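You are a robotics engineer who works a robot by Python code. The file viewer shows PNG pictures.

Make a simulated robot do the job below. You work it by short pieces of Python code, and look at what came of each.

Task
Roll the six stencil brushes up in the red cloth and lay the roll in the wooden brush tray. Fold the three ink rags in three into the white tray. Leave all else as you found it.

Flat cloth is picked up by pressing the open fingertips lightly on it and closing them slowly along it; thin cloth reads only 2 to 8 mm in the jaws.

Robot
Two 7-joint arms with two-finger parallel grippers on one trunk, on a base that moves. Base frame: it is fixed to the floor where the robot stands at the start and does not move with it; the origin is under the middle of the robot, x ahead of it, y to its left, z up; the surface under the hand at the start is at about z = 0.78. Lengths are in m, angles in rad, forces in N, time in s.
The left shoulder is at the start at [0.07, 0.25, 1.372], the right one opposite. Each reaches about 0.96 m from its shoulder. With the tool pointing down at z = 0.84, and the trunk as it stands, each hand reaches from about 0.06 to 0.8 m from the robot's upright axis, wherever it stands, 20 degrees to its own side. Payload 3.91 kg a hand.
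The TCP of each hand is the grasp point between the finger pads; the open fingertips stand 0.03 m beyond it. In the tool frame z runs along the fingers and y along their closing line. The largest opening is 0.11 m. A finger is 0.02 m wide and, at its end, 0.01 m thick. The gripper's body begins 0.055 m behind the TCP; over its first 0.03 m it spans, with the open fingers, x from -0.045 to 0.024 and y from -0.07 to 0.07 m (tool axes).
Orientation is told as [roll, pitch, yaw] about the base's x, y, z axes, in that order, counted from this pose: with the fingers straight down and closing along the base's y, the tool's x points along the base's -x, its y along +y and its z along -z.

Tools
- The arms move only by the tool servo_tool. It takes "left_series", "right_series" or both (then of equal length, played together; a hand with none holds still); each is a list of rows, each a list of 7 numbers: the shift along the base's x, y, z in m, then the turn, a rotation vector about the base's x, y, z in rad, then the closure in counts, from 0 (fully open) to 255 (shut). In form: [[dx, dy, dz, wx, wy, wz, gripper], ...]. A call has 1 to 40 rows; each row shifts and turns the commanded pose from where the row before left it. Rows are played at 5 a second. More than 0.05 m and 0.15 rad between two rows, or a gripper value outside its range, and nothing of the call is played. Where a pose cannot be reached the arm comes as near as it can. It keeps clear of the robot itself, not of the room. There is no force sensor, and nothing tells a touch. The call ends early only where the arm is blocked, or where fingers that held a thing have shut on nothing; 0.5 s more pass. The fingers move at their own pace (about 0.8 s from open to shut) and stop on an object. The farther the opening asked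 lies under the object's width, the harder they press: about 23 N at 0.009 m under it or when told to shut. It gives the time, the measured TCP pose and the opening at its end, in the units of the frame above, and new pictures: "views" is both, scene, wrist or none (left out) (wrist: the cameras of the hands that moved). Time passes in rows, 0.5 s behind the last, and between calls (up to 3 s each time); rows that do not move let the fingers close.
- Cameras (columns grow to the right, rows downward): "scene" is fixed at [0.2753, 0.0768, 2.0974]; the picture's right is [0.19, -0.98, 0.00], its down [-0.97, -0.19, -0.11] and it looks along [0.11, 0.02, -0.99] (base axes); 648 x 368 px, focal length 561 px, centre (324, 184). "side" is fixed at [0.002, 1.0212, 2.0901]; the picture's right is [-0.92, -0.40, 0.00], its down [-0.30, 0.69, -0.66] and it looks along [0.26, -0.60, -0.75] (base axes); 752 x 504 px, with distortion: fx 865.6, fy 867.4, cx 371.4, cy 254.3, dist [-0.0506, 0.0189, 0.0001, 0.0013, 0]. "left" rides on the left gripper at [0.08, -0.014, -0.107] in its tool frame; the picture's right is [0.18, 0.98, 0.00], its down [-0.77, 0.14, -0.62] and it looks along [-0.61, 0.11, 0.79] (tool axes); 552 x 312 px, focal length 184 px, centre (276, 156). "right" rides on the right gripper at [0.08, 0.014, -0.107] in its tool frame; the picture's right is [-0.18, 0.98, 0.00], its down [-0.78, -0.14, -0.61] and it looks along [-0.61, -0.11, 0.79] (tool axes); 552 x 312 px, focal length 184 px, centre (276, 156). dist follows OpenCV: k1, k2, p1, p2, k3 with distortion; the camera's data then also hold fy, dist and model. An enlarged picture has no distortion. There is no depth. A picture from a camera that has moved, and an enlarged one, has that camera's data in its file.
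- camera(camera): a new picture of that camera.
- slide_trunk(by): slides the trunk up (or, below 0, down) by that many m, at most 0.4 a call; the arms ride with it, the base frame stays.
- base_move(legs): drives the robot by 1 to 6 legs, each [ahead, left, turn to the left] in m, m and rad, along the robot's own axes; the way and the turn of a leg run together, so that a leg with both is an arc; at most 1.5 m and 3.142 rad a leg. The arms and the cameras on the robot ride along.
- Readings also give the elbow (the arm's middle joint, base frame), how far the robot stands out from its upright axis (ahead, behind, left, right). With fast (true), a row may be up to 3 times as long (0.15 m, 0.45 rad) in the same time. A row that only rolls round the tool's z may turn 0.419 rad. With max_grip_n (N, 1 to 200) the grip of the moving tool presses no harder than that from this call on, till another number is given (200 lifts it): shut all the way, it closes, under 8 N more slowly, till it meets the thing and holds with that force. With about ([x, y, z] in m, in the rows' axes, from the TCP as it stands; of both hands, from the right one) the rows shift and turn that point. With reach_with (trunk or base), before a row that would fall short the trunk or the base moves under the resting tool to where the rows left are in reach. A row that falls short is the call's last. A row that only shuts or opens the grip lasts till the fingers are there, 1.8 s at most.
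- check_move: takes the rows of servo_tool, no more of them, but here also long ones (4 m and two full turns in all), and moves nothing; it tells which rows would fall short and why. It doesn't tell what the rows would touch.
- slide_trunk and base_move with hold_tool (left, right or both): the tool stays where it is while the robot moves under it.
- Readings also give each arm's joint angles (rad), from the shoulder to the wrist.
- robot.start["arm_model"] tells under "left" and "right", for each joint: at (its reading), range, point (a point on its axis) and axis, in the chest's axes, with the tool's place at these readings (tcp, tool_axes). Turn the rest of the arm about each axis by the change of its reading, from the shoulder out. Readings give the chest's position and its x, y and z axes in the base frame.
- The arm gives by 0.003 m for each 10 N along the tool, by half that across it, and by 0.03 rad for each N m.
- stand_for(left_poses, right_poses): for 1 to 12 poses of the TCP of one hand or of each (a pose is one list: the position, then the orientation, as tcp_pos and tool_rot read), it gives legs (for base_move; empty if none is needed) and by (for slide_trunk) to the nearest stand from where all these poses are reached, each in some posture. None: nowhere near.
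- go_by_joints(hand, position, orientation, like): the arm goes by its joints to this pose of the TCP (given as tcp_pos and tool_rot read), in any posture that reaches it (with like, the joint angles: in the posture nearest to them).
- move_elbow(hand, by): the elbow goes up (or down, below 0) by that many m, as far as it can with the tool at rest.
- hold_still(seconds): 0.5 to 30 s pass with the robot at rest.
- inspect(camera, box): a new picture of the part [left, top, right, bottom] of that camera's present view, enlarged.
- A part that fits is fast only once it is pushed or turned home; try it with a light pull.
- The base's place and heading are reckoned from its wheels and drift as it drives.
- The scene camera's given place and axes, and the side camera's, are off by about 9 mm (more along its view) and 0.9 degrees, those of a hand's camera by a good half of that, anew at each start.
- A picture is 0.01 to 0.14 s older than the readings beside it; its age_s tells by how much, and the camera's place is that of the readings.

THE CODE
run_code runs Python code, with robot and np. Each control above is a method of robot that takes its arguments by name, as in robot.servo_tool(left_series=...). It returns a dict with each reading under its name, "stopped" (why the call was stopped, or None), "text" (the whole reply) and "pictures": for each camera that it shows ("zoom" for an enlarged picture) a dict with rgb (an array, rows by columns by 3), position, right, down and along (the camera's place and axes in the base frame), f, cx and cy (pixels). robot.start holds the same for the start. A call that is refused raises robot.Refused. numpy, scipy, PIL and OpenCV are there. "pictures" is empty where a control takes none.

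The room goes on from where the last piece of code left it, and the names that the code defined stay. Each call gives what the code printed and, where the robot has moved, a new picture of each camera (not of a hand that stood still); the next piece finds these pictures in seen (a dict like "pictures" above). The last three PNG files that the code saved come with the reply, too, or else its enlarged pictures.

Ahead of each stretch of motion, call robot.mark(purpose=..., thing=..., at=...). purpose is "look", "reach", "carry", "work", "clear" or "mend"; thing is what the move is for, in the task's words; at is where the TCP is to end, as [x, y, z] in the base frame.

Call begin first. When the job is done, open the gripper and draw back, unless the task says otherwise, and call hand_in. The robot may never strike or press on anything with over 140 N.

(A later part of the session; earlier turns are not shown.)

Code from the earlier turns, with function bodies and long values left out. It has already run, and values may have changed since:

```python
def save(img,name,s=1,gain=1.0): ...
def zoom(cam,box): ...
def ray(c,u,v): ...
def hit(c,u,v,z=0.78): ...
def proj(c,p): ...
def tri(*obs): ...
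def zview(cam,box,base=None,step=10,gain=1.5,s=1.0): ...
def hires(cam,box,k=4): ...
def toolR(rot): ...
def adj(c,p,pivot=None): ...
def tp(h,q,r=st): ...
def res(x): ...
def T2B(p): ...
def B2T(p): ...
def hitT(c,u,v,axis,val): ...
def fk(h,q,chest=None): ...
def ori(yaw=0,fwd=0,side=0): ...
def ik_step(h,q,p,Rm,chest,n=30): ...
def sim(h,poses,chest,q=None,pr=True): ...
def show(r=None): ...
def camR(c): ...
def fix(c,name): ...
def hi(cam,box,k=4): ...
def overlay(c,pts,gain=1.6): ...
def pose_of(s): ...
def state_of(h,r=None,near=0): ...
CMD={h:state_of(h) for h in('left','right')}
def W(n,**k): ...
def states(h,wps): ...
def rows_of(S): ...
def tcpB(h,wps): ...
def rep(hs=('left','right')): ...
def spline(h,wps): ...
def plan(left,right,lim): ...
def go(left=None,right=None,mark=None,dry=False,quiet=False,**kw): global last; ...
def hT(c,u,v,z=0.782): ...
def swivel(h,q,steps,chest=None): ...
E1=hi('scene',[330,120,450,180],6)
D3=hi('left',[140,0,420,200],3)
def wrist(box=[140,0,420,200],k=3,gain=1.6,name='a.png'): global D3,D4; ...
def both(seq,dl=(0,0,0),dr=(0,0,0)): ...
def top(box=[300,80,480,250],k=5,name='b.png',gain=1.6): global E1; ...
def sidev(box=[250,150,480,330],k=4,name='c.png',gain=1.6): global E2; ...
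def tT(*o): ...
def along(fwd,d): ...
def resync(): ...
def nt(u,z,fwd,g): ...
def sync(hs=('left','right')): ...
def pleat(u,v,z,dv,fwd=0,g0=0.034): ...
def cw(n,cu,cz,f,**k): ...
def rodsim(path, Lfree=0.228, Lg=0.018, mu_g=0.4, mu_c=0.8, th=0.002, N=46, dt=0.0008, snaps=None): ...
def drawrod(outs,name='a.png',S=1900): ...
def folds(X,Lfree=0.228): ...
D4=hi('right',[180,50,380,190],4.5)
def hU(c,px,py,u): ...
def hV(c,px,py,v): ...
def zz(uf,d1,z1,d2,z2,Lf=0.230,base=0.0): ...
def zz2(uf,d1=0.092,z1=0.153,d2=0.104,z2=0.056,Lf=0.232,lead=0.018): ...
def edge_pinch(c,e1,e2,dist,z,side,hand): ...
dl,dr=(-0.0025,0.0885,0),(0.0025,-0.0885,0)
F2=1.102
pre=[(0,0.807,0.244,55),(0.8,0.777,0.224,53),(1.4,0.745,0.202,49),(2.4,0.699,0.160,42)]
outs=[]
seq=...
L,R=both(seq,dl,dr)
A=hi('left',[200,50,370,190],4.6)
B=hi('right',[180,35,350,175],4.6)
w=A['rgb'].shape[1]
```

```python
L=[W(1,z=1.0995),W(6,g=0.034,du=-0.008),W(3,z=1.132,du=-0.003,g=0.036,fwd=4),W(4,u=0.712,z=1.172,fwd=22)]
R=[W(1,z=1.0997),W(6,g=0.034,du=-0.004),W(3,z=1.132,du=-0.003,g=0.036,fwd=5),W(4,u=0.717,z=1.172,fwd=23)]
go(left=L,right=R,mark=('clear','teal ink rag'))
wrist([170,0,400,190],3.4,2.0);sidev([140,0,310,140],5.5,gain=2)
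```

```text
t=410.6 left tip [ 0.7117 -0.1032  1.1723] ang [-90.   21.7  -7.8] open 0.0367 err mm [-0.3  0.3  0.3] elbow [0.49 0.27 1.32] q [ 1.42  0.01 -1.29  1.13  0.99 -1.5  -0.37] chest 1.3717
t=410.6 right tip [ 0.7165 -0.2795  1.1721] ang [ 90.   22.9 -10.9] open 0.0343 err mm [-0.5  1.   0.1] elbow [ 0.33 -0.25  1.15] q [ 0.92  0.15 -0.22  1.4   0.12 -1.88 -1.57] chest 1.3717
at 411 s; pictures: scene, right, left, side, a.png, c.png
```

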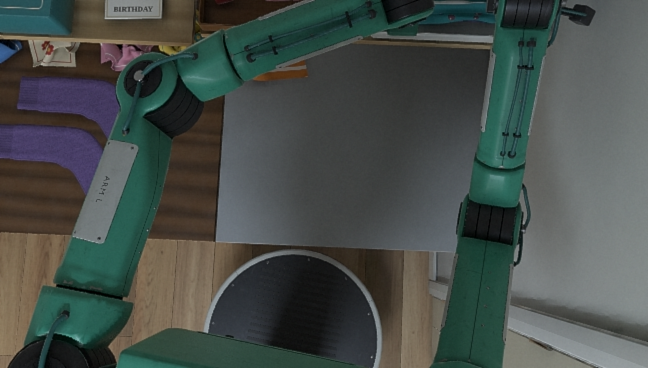

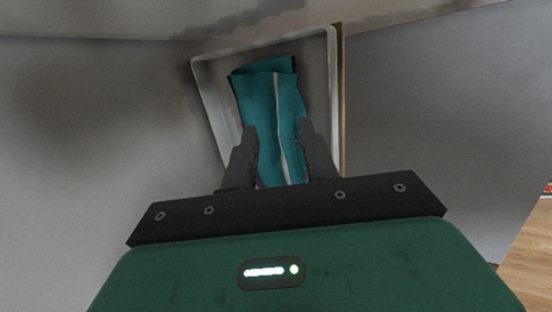

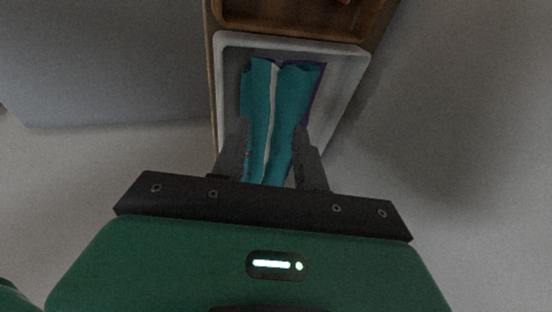

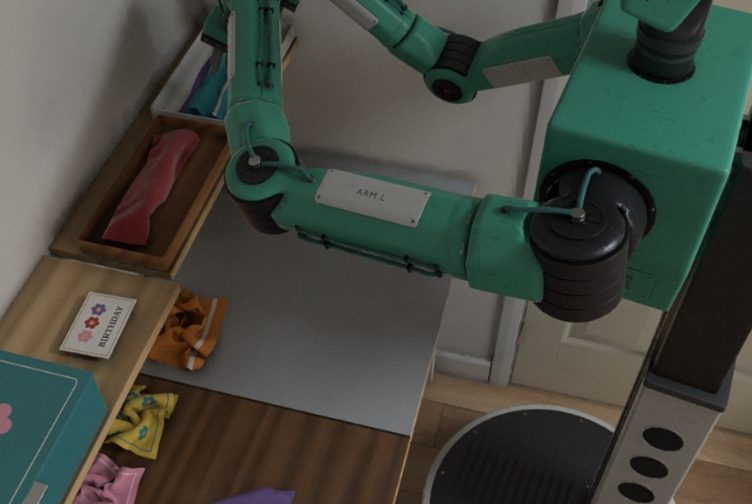

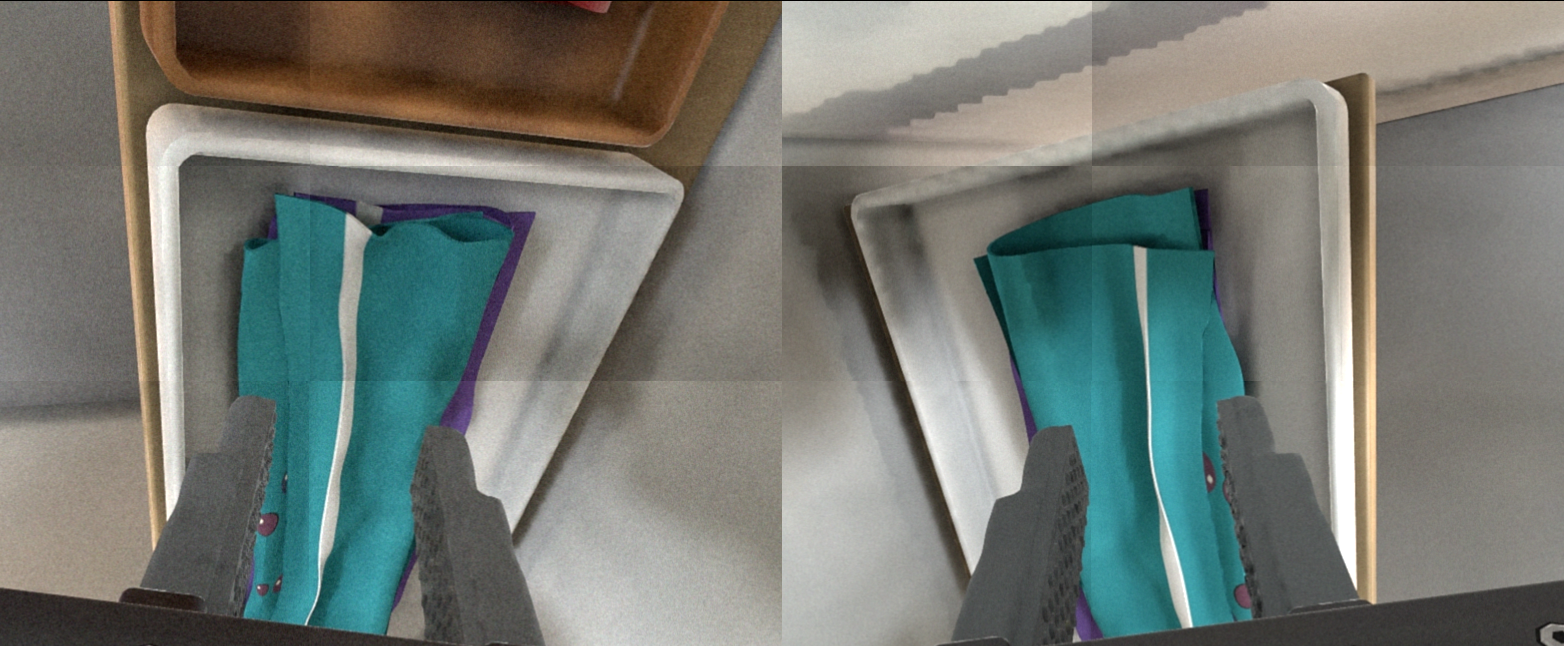

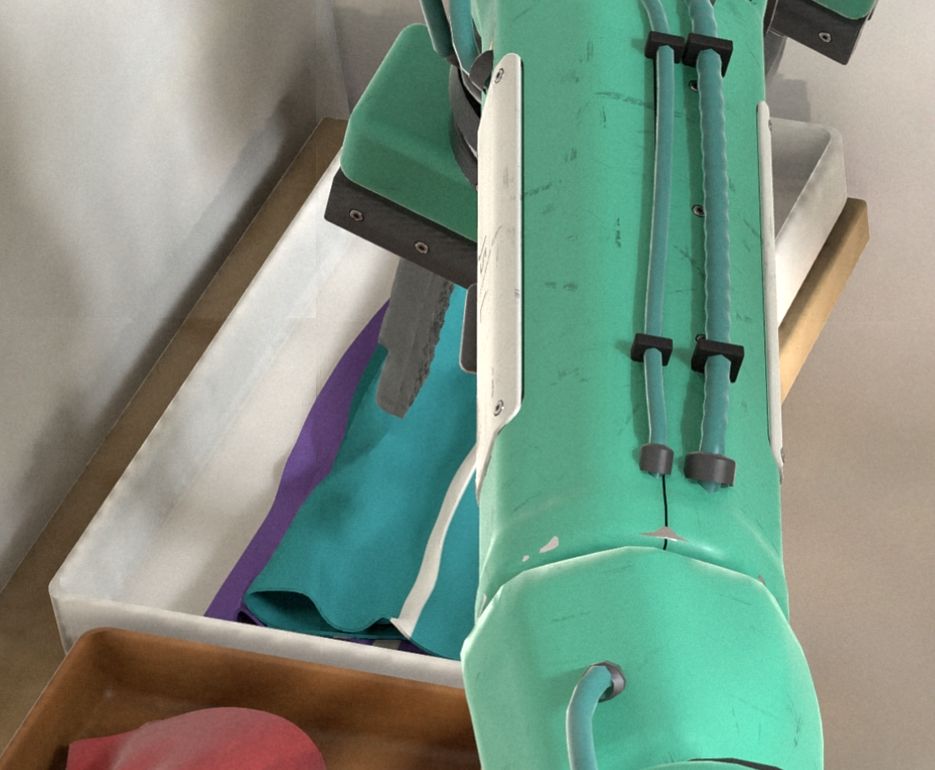

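```python
w=D3['rgb'].shape[1]
for n,p,z in [('fold1',(245,243),1.106),('fold1',(238,380),1.106),('top edge',(275,196),1.108),('top edge',(288,390),1.110),('top edge',(280,600),1.110),('fold2',(513,232),1.110),('fold2',(450,410),1.110),('fold2',(390,620),1.110)]: print('L',n,hT(D3,*p,z))
for n,p,z in [('fold1',(1193,187),1.106),('fold1',(1243,385),1.106),('top edge',(1214,251),1.112),('top edge',(1203,400),1.110),('top edge',(1228,600),1.110),('fold2',(988,250),1.112),('fold2',(1035,420),1.110),('edge1',(975,259),1.102)]: print('R',n,hT(D4,p[0]-w,p[1],z))
sidev([140,270,250,385],8,gain=2)
```

```text
L fold1 [ 0.7004 -0.082   1.106 ]
L fold1 [ 0.6999 -0.1283  1.106 ]
L top edge [ 0.7076 -0.0682  1.108 ]
L top edge [ 0.7166 -0.1307  1.11  ]
L top edge [ 0.724  -0.2548  1.11  ]
L fold2 [ 0.787  -0.0748  1.11  ]
L fold2 [ 0.7858 -0.1454  1.11  ]
L fold2 [ 0.793  -0.2949  1.11  ]
R fold1 [ 0.7231 -0.3353  1.106 ]
R fold1 [ 0.7139 -0.2751  1.106 ]
R top edge [ 0.7166 -0.3175  1.112 ]
R top edge [ 0.7271 -0.2718  1.11  ]
R top edge [ 0.7277 -0.19    1.11  ]
R fold2 [ 0.7984 -0.329   1.112 ]
R fold2 [ 0.7986 -0.2666  1.11  ]
R edge1 [ 0.8132 -0.3267  1.102 ]
at 411 s; pictures: c.png
```

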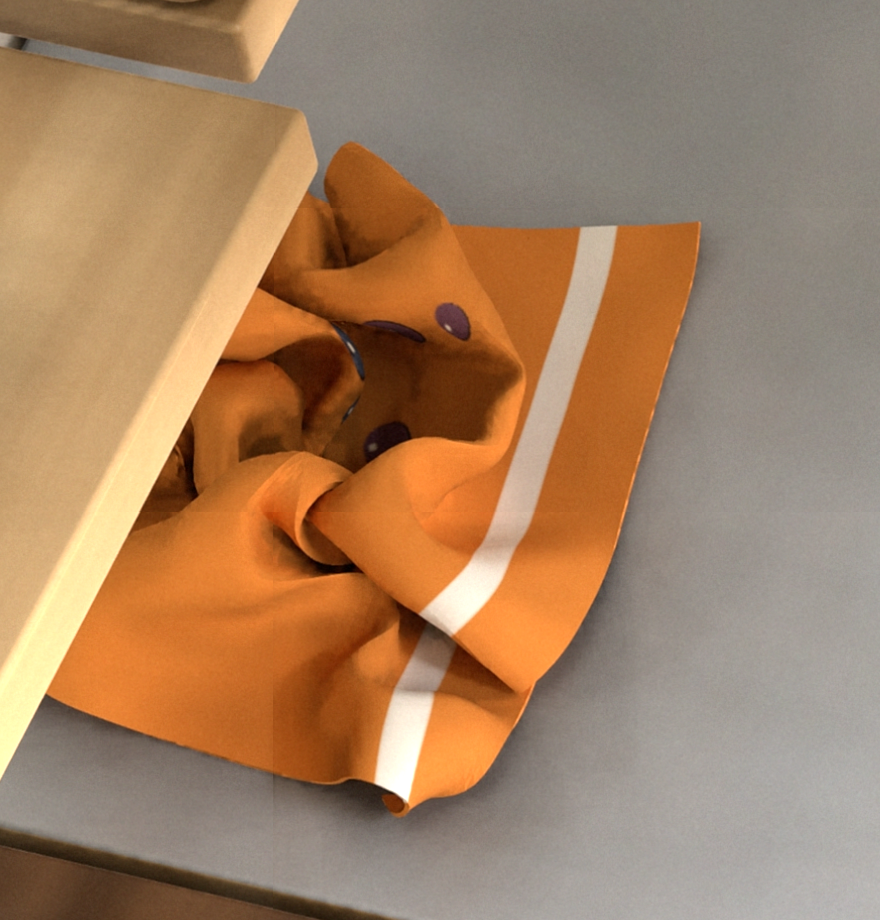

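```python
L=[W(3,u=0.640,v=-0.075,z=1.178,fwd=33,g=0.025,side=-6),W(8,u=0.580,v=0.115,z=0.97,fwd=35,g=0.0,side=0),W(5,u=0.630,v=0.212,z=0.855),W(3,u=0.680,v=0.232,z=0.822)]
R=[W(3,u=0.645,v=-0.250,z=1.178,fwd=33,g=0.025,side=-9),W(8,u=0.585,v=-0.045,z=0.97,fwd=35,g=0.0,side=0),W(5,u=0.635,v=0.070,z=0.850),W(3,u=0.690,v=0.092,z=0.814)]
go(left=L,right=R,dry=True)
go(left=L,right=R,mark=('reach','orange ink rag'))
wrist([190,40,400,190],3.7,2.2);sidev([140,270,260,385],8,gain=2);top([215,25,345,110],7,gain=2)
```

```text
CHECK: 19 rows every row is in reach {'left': (array([ 0.99,  0.64, -1.72,  1.49,  0.38, -0.95,  0.  ]), np.float64(0.0), np.float64(0.279)), 'right': (array([ 0.47, -0.27, -0.53,  0.96, -0.27, -0.96, -1.05]), np.float64(0.0), np.float64(-0.254))}
t=415.6 left tip [0.6802 0.2329 0.8222] ang [-89.9  34.8   0.1] open 0.0 err mm [0.2 0.9 0.2] elbow [0.41 0.52 1.19] q [ 0.99  0.64 -1.7   1.5   0.38 -0.96 -0.  ] chest 1.3712
t=415.6 right tip [0.6905 0.093  0.8136] ang [89.8 34.9 -0.1] open 0.0 err mm [ 0.5  1.  -0.4] elbow [ 0.24 -0.09  1.04] q [ 0.52 -0.2  -0.7   0.98 -0.16 -0.98 -0.92] chest 1.3712
at 416 s; pictures: scene, right, left, side, a.png, c.png, b.png
```

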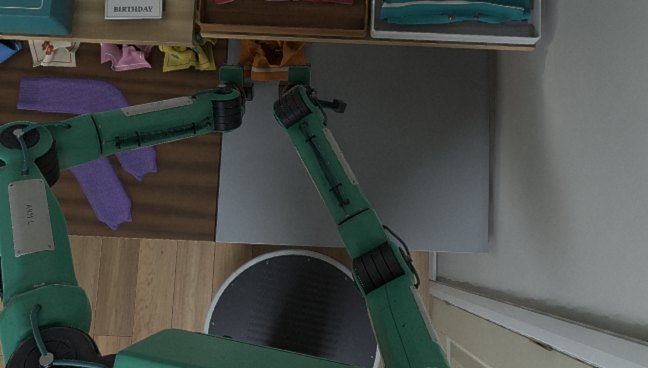

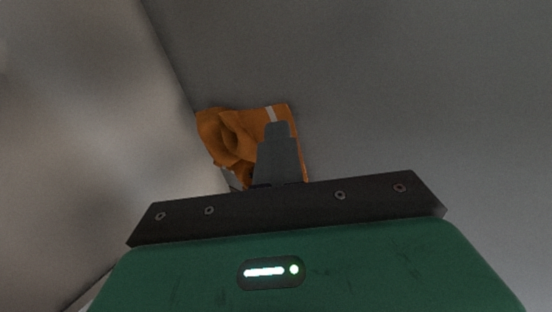

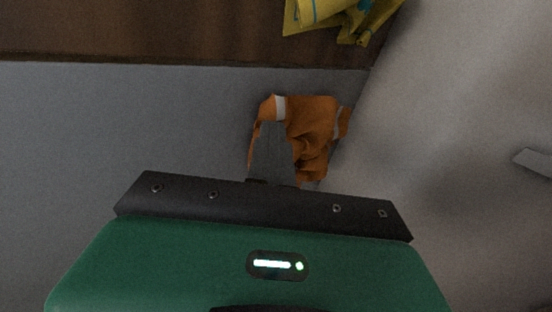

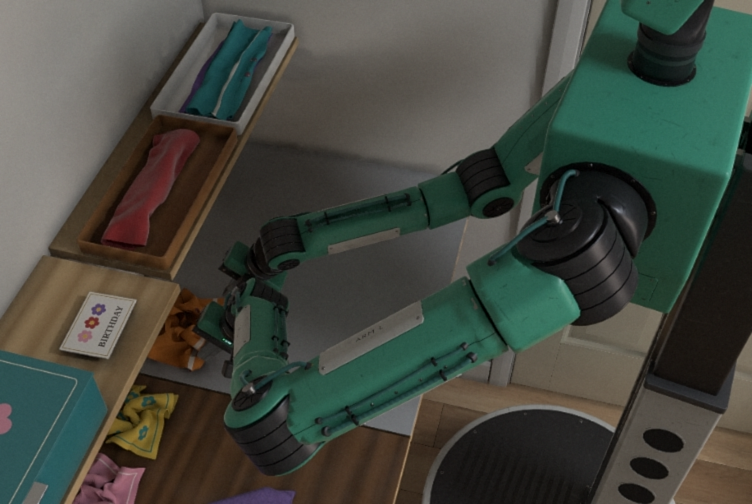

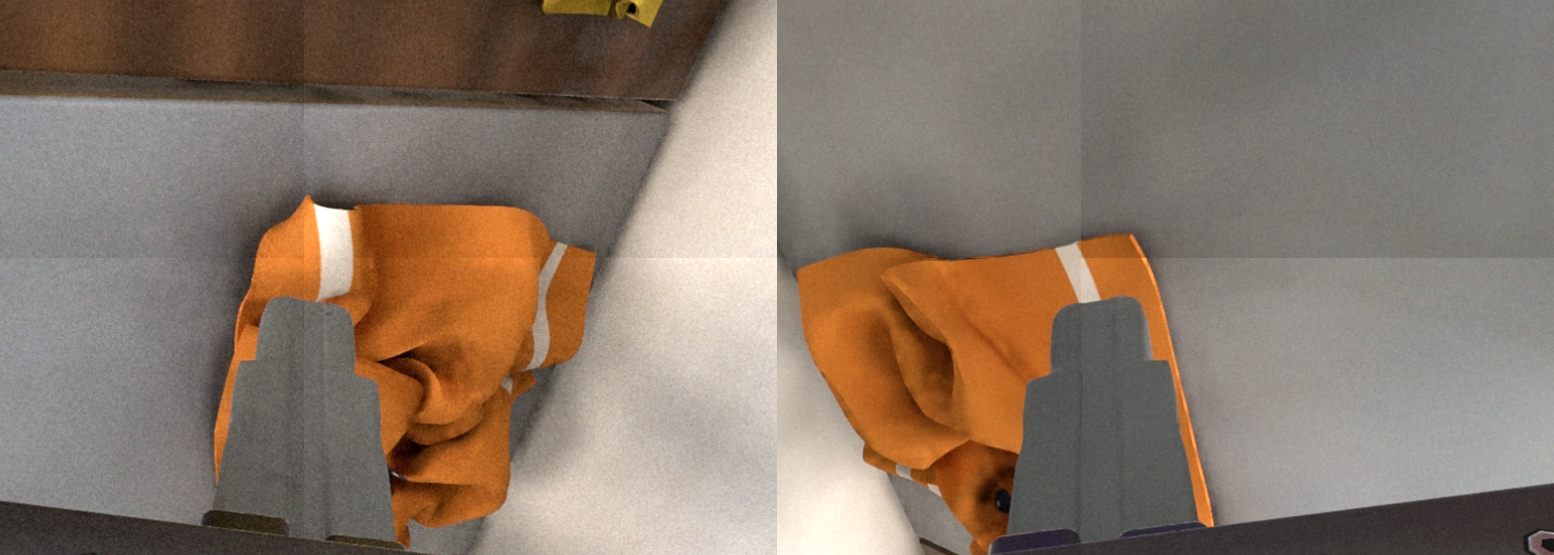

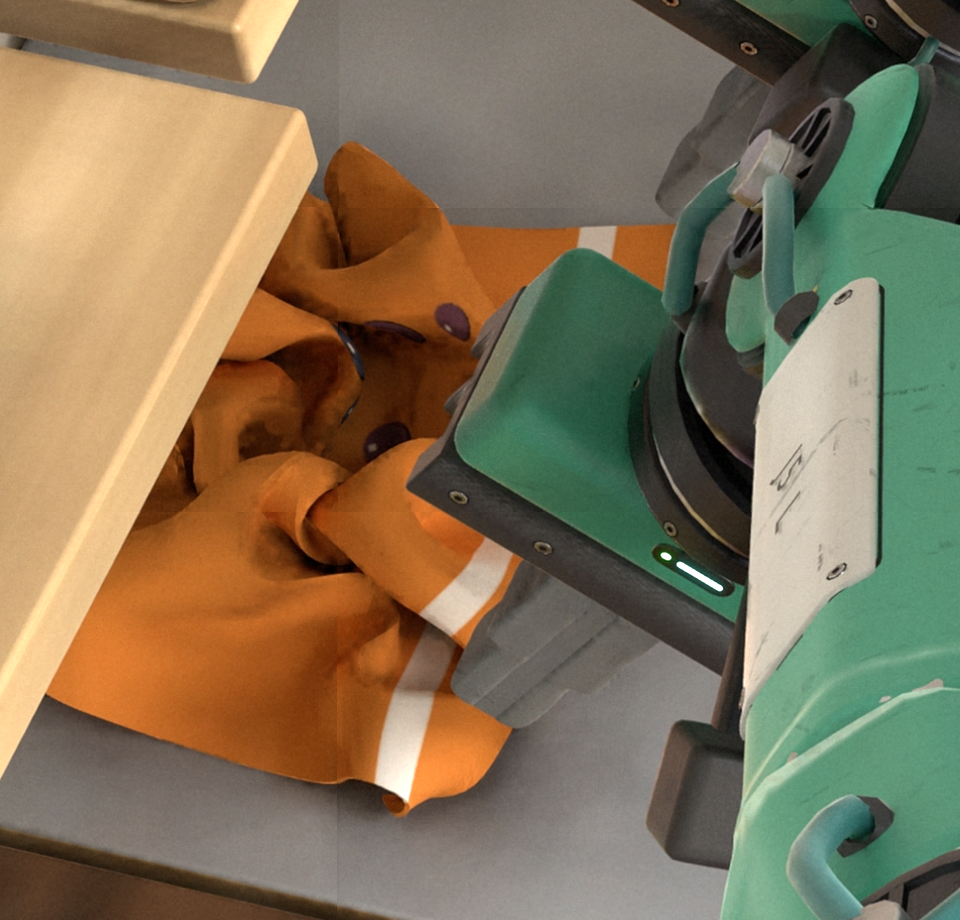

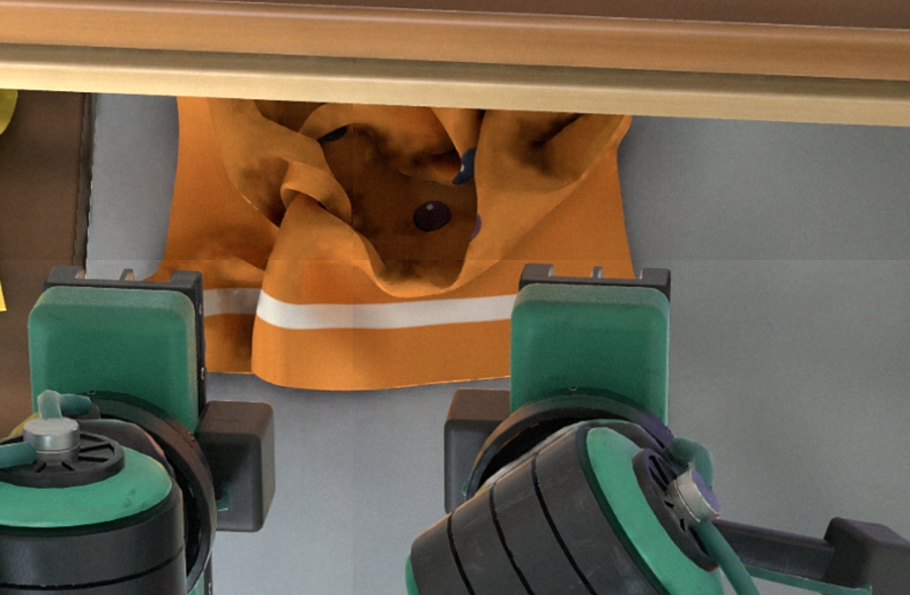

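```python
w=D3['rgb'].shape[1]
print('stripe end near',tT((D3,313,205),(E2,408,800)),'far',tT((D3,353,210),(E2,375,783)))
print('curl',tT((D3,306,196),(E2,403,816)),'edge pt',tT((D3,262,238),(E2,478,787)))
print('tip (side, z .782)',hT(E2,384,797,0.783))
print('stripe mid',tT((D3,335,297),(E2,415,690)))
for p in [(205,372),(252,373),(262,290),(280,385)]: print('S',hT(E1,*p,0.785))
print('R corner',hT(D4,1133-w,235,0.782),hT(D4,1158-w,290,0.782))
```

```text
stripe end near (array([0.6992, 0.2525, 0.7924]), [0.0019, 0.0019]) far (array([0.7039, 0.2555, 0.8026]), [0.0023, 0.0023])
curl (array([0.7021, 0.2519, 0.7847]), [0.0023, 0.0023]) edge pt (array([0.6859, 0.2444, 0.791 ]), [0.0021, 0.0021])
tip (side, z .782) [0.7076 0.2498 0.783 ]
stripe mid (array([0.7028, 0.2323, 0.8052]), [0.0018, 0.0018])
S [0.6853 0.2316 0.785 ]
S [0.6856 0.2154 0.785 ]
S [0.7152 0.2136 0.785 ]
S [0.6817 0.2056 0.785 ]
R corner [0.7018 0.0831 0.782 ] [0.6964 0.098  0.782 ]
at 416 s; pictures: none, as the robot has not moved
```

```python
sync()
L=[W(2,u=0.705,v=0.236,z=0.808),W(3,u=0.707,z=0.7865),W(5,u=0.704,v=0.184),W(5,u=0.650,v=0.150),W(6,u=0.570,v=0.140)]
R=[W(2,u=0.716,v=0.096,z=0.802),W(3,u=0.718,z=0.7855),W(5,u=0.703,v=0.000),W(5,u=0.645,v=-0.062),W(6,u=0.567,v=-0.078)]
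go(left=L,right=R,mark=('work','orange ink rag'))
wrist([150,20,450,190],2.6,2.0);top([250,30,420,160],5.6,gain=2);sidev([140,190,370,370],4)
```

```text
t=420.1 left tip [0.5687 0.1388 0.7877] ang [-89.9  35.    0.1] open 0.0 err mm [-1.3 -1.2  1.2] elbow [0.4  0.47 1.13] q [ 0.86  0.48 -1.74  1.6   0.2  -1.19  0.2 ] chest 1.3723
t=420.1 right tip [ 0.5664 -0.0783  0.7872] ang [89.7 35.  -0.1] open 0.0 err mm [-0.6 -0.3  1.7] elbow [ 0.11 -0.25  1.  ] q [ 0.24  0.26 -0.71  1.52  0.02 -1.02 -0.97] chest 1.3723
at 420 s; pictures: scene, right, left, side, a.png, b.png, c.png
```

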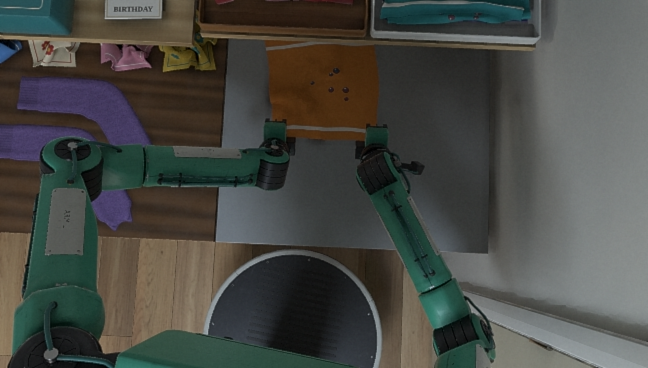

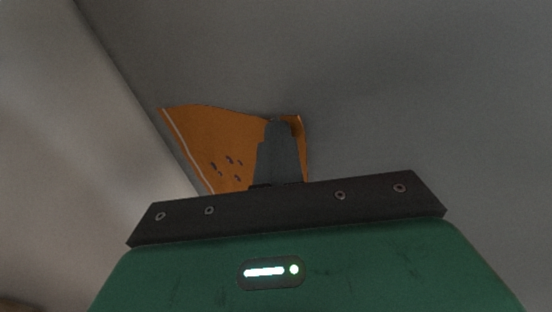

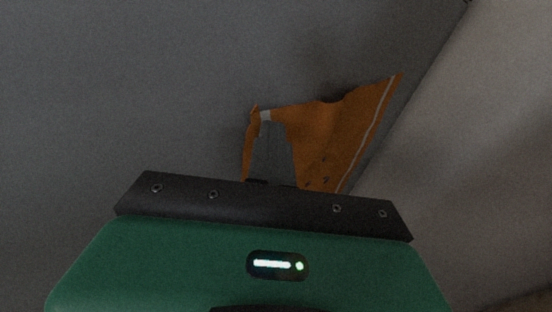

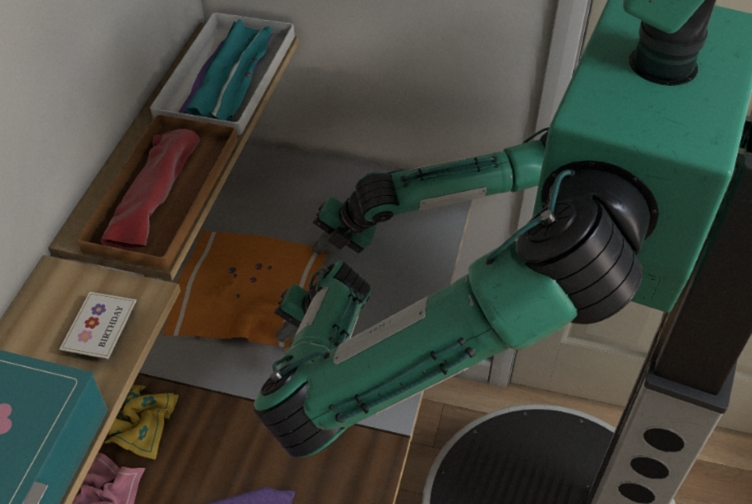

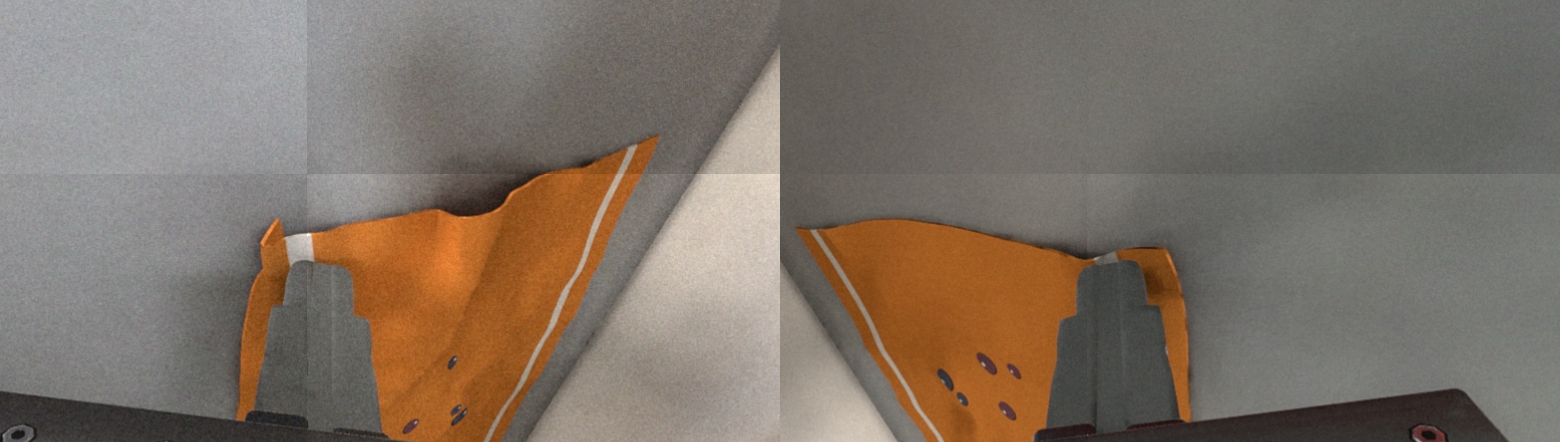

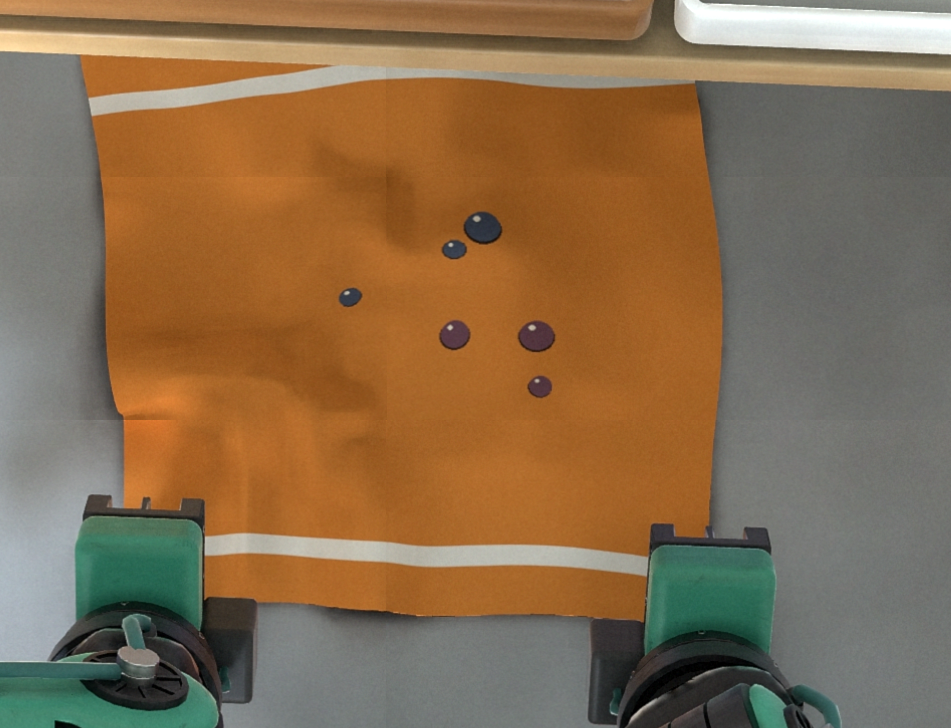

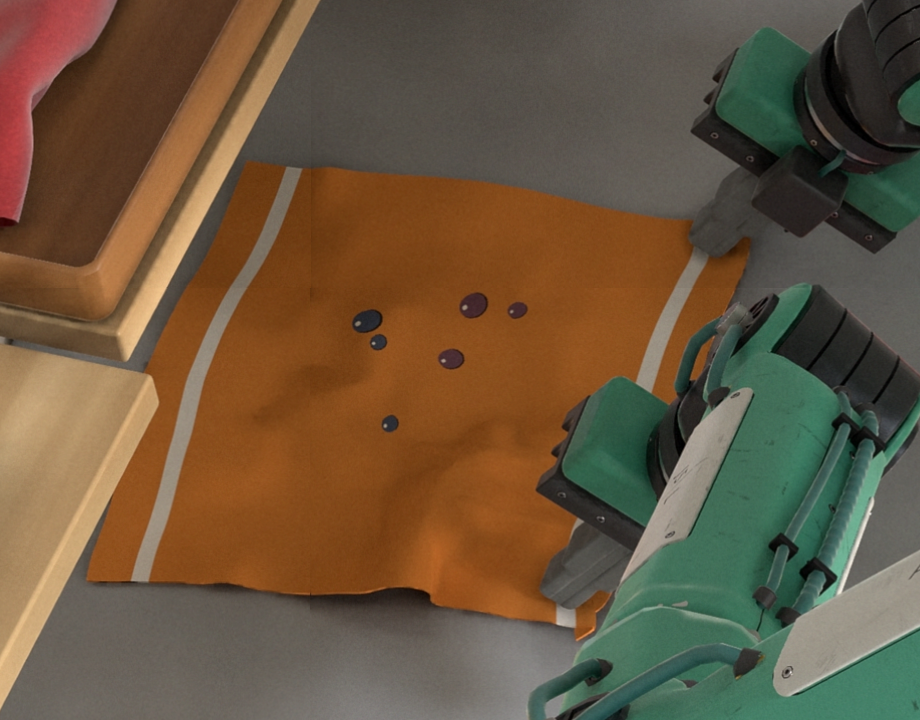

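```python
rep()
print(CMD)
wrist([150,20,450,190],2.6,2.0)
top([250,30,420,160],5.6)
```

```text
t=420.1 left tip [0.5687 0.1388 0.7877] ang [-89.9  35.    0.1] open 0.0 err mm [-1.3 -1.2  1.2] elbow [0.4  0.47 1.13] q [ 0.86  0.48 -1.74  1.6   0.2  -1.19  0.2 ] chest 1.3723
t=420.1 right tip [ 0.5664 -0.0783  0.7872] ang [89.7 35.  -0.1] open 0.0 err mm [-0.6 -0.3  1.7] elbow [ 0.11 -0.25  1.  ] q [ 0.24  0.26 -0.71  1.52  0.02 -1.02 -0.97] chest 1.3723
{'left': array([  0.57  ,   0.14  ,   0.7865, -90.    ,  35.    ,   0.    ,   0.    ]), 'right': array([ 0.567 , -0.078 ,  0.7855, 90.    , 35.    ,  0.    ,  0.    ])}
at 420 s; pictures: a.png, b.png
```

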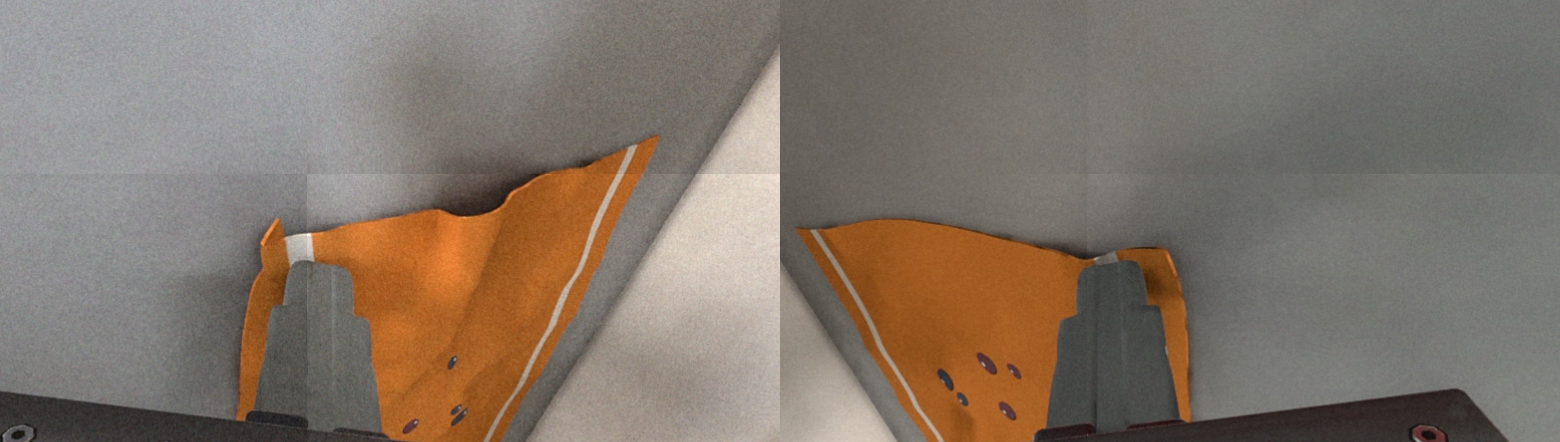

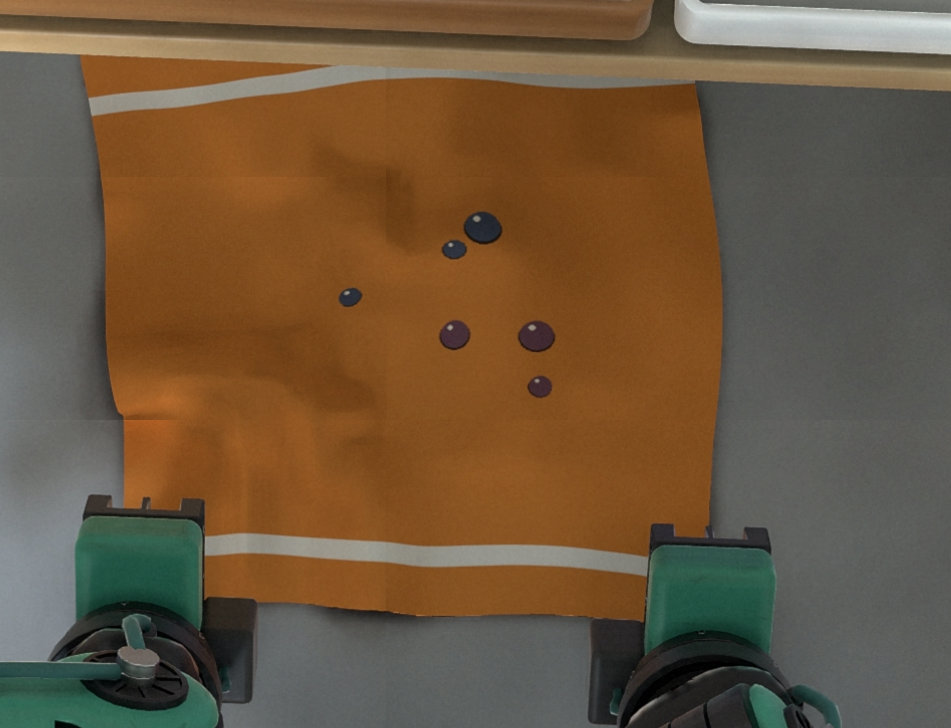

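```python
for p in [(260,603),(420,615),(590,618),(712,520),(125,480),(722,300),(105,300)]:
    print(p, hT(E1,*p,0.782))
w=D3['rgb'].shape[1]
print('L', [np.round(hT(D3,*p,0.782),4) for p in [(262,247),(277,219),(250,300),(240,400),(300,236),(440,210)]])
print('R', [np.round(hT(D4,p[0]-w,p[1],0.782),4) for p in [(1170,249),(1186,320),(1190,410),(1105,255),(1000,240)]])
import inspect as _i
```

```text
(260, 603) [0.545  0.1001 0.782 ]
(420, 615) [0.5423 0.032  0.782 ]
(590, 618) [ 0.5437 -0.0401  0.782 ]
(712, 520) [ 0.588  -0.0908  0.782 ]
(125, 480) [0.5962 0.16   0.782 ]
(722, 300) [ 0.6847 -0.0926  0.782 ]
(105, 300) [0.675  0.1725 0.782 ]
L [array([0.5501, 0.1534, 0.782 ]), array([0.5542, 0.1619, 0.782 ]), array([0.5477, 0.135 , 0.782 ]), array([0.5474, 0.0902, 0.782 ]), array([0.5634, 0.1554, 0.782 ]), array([0.6262, 0.1586, 0.782 ])]
R [array([ 0.5472, -0.0927,  0.782 ]), array([ 0.5442, -0.0681,  0.782 ]), array([ 0.5465, -0.0264,  0.782 ]), array([ 0.5721, -0.0873,  0.782 ]), array([ 0.6229, -0.0867,  0.782 ])]
at 420 s; pictures: none, as the robot has not moved
```

```python
go(left=[W(2,z=0.805,g=0.012,fwd=31),W(5,u=0.571,v=0.118,z=0.803,fwd=0,side=-7,yaw=-90,g=0.036)],
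   right=[W(2,z=0.805,g=0.012,fwd=31),W(5,u=0.569,v=-0.046,z=0.803,fwd=0,side=-3,yaw=90,g=0.036)],mark=('reach','orange ink rag'))
wrist([170,20,400,190],3.4,2.0)
top([250,30,420,160],5.6)
```

```text
t=422.2 left tip [0.5701 0.1169 0.803 ] ang [-90.   -0.1  -7.1] open 0.035 err mm [-0.9 -1.1  0. ] elbow [0.43 0.46 1.17] q [ 0.98  0.46 -1.61  1.4   1.12 -1.09 -0.38] chest 1.3724
t=422.2 right tip [ 0.5691 -0.0463  0.8044] ang [90.1 -0.1 -3.2] open 0.035 err mm [ 0.1 -0.3  1.4] elbow [ 0.23 -0.19  1.04] q [ 0.53  0.07 -0.71  1.22  0.34 -1.62 -1.11] chest 1.3724
at 422 s; pictures: scene, right, left, side, a.png, b.png
```

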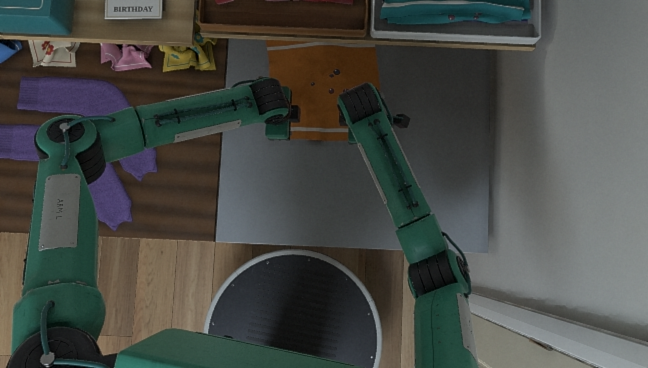

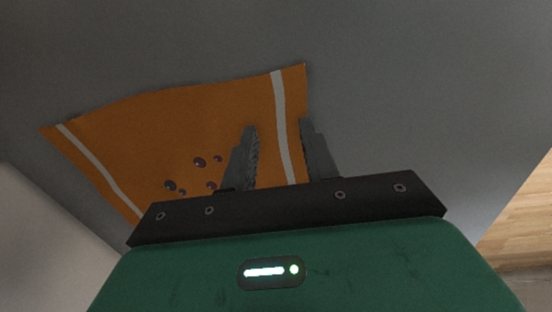

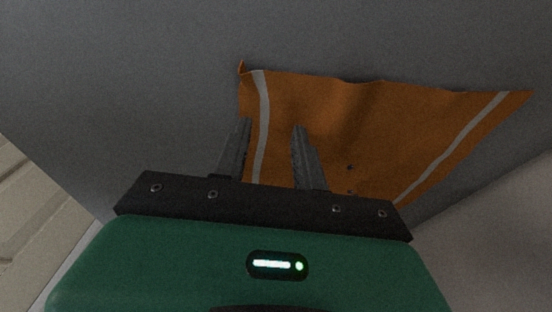

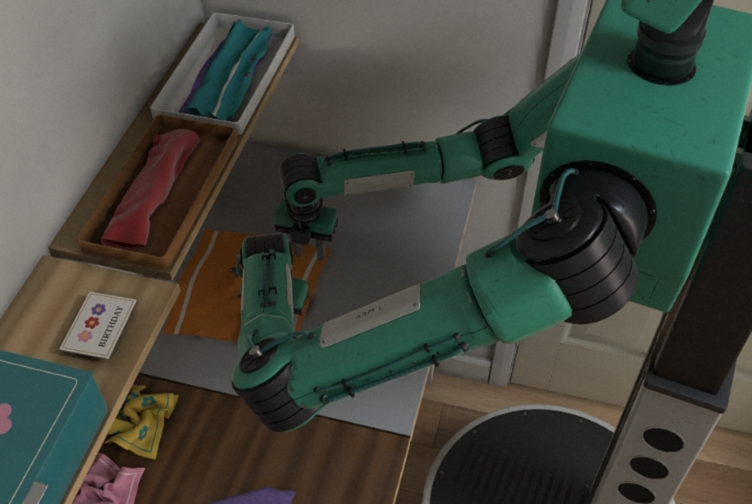

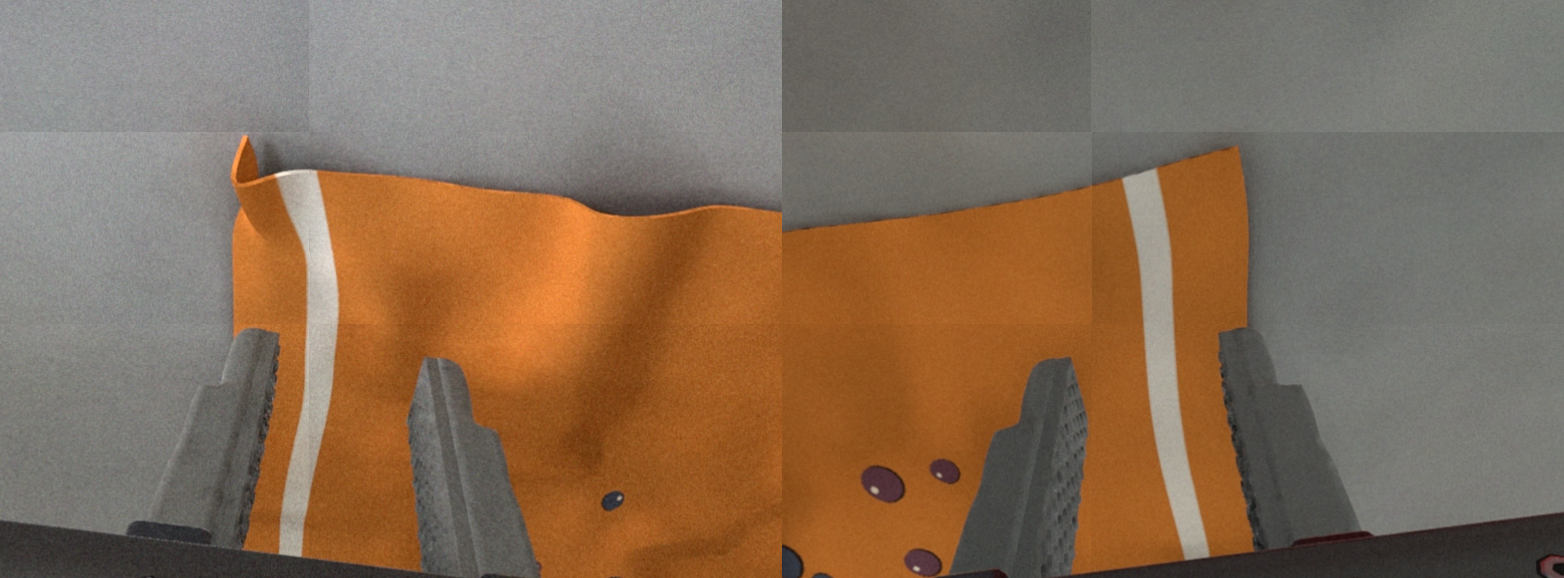

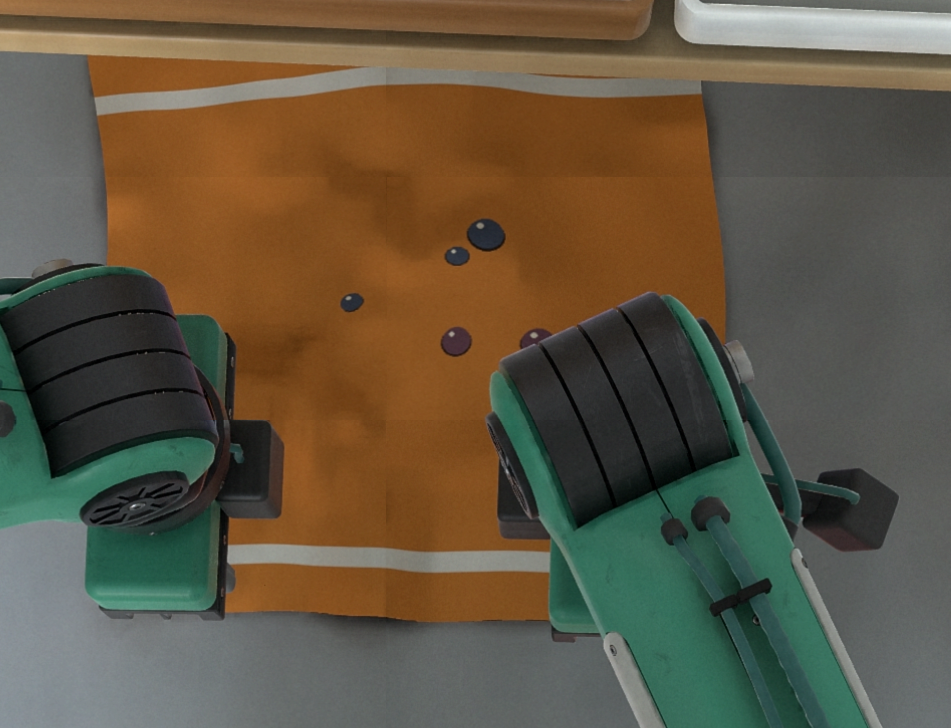

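```python
w=D3['rgb'].shape[1]
sync()
cL=hT(D3,236,166,0.782);e1L=hT(D3,233,240,0.782);e2L=hT(D3,234,330,0.782)
cR=hT(D4,1239-w,147,0.782);e1R=hT(D4,1247-w,220,0.782);e2R=hT(D4,1247-w,320,0.782)
print(cL,e1L,e2L,hT(D3,300,172,0.782),hT(D3,440,182,0.782));print(cR,e1R,e2R)
L=edge_pinch(cL,e1L,e2L,0.040,0.7808,-6,'left');R=edge_pinch(cR,e1R,e2R,0.046,0.7795,-3,'right')
print(L,R)
go(left=L,right=R,dry=True)
```

```text
[0.5374 0.155  0.782 ] [0.5373 0.1369 0.782 ] [0.5384 0.1103 0.782 ] [0.552  0.1564 0.782 ] [0.5842 0.1601 0.782 ]
[ 0.5413 -0.0907  0.782 ] [ 0.5408 -0.0739  0.782 ] [ 0.5429 -0.0477  0.782 ]
left corner [0.5374 0.155  0.782 ] edge pt [0.5382 0.115 ] centre [0.5622 0.116 ] yaw -87.7
right corner [ 0.5413 -0.0907  0.782 ] edge pt [ 0.5432 -0.0447] centre [ 0.5671 -0.0467] yaw 85.3
[(2, {'u': np.float64(0.5621912654491419), 'v': np.float64(0.11600529038864839), 'z': 0.7883, 'side': -6, 'yaw': np.float64(-87.65573566570517)}), (2, {'z': 0.7808}), (6, {'du': np.float64(0.008992467835040917), 'dv': np.float64(0.00036813344829624787), 'g': 0.009, 'dz': 0.0003}), (1, {'g': 0})] [(2, {'u': np.float64(0.5670759799874248), 'v': np.float64(-0.046657753056203), 'z': 0.7869999999999999, 'side': -3, 'yaw': np.float64(85.32858889193321)}), (2, {'z': 0.7795}), (6, {'du': np.float64(0.008970103328678836), 'dv': np.float64(-0.0007329708540077519), 'g': 0.009, 'dz': 0.0003}), (1, {'g': 0})]
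CHECK: 11 rows every row is in reach {'left': (array([ 0.95,  0.42, -1.61,  1.32,  1.11, -1.07, -0.37]), np.float64(0.0), np.float64(0.444)), 'right': (array([ 0.54,  0.04, -0.7 ,  1.1 ,  0.31, -1.54, -1.07]), np.float64(0.0), np.float64(-0.188))}
at 422 s; pictures: scene, side
```

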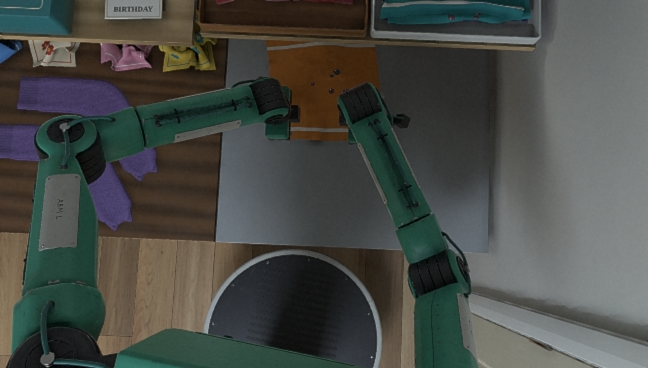

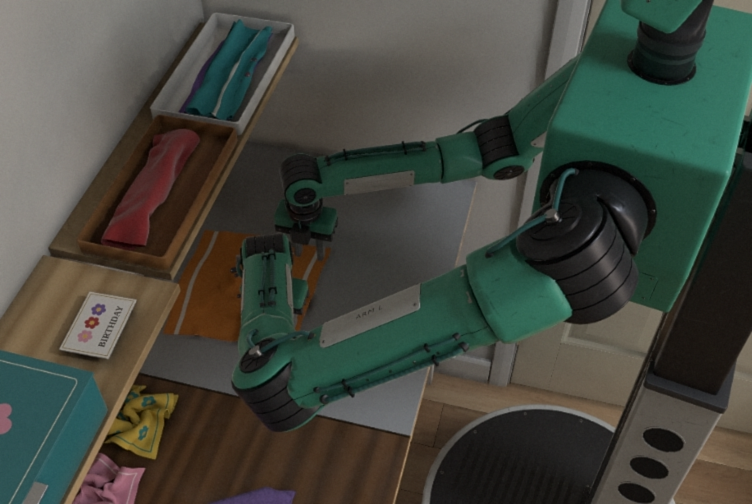

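```python
L=edge_pinch(cL,e1L,e2L,0.037,0.7808,-6,'left');R=edge_pinch(cR,e1R,e2R,0.046,0.7795,-3,'right')
go(left=L,right=R,mark=('reach','orange ink rag'),max_grip_n=25)
wrist([170,20,400,190],3.4,2.0)
```

```text
left corner [0.5374 0.155  0.782 ] edge pt [0.5381 0.118 ] centre [0.5621 0.119 ] yaw -87.7
right corner [ 0.5413 -0.0907  0.782 ] edge pt [ 0.5432 -0.0447] centre [ 0.5671 -0.0467] yaw 85.3
t=430.5 left tip [0.5716 0.1191 0.7833] ang [-87.4  -0.   -6. ] open 0.0025 err mm [ 0.6 -0.2  2.2] elbow [0.43 0.45 1.16] q [ 0.95  0.43 -1.61  1.34  1.1  -1.08 -0.36] chest 1.3723
t=430.5 right tip [ 0.5766 -0.0465  0.7821] ang [85.3  0.  -2.9] open 0.0025 err mm [0.5 0.8 2.3] elbow [ 0.23 -0.18  1.04] q [ 0.54  0.04 -0.7   1.12  0.32 -1.55 -1.06] chest 1.3723
at 431 s; pictures: scene, right, left, side, a.png
```

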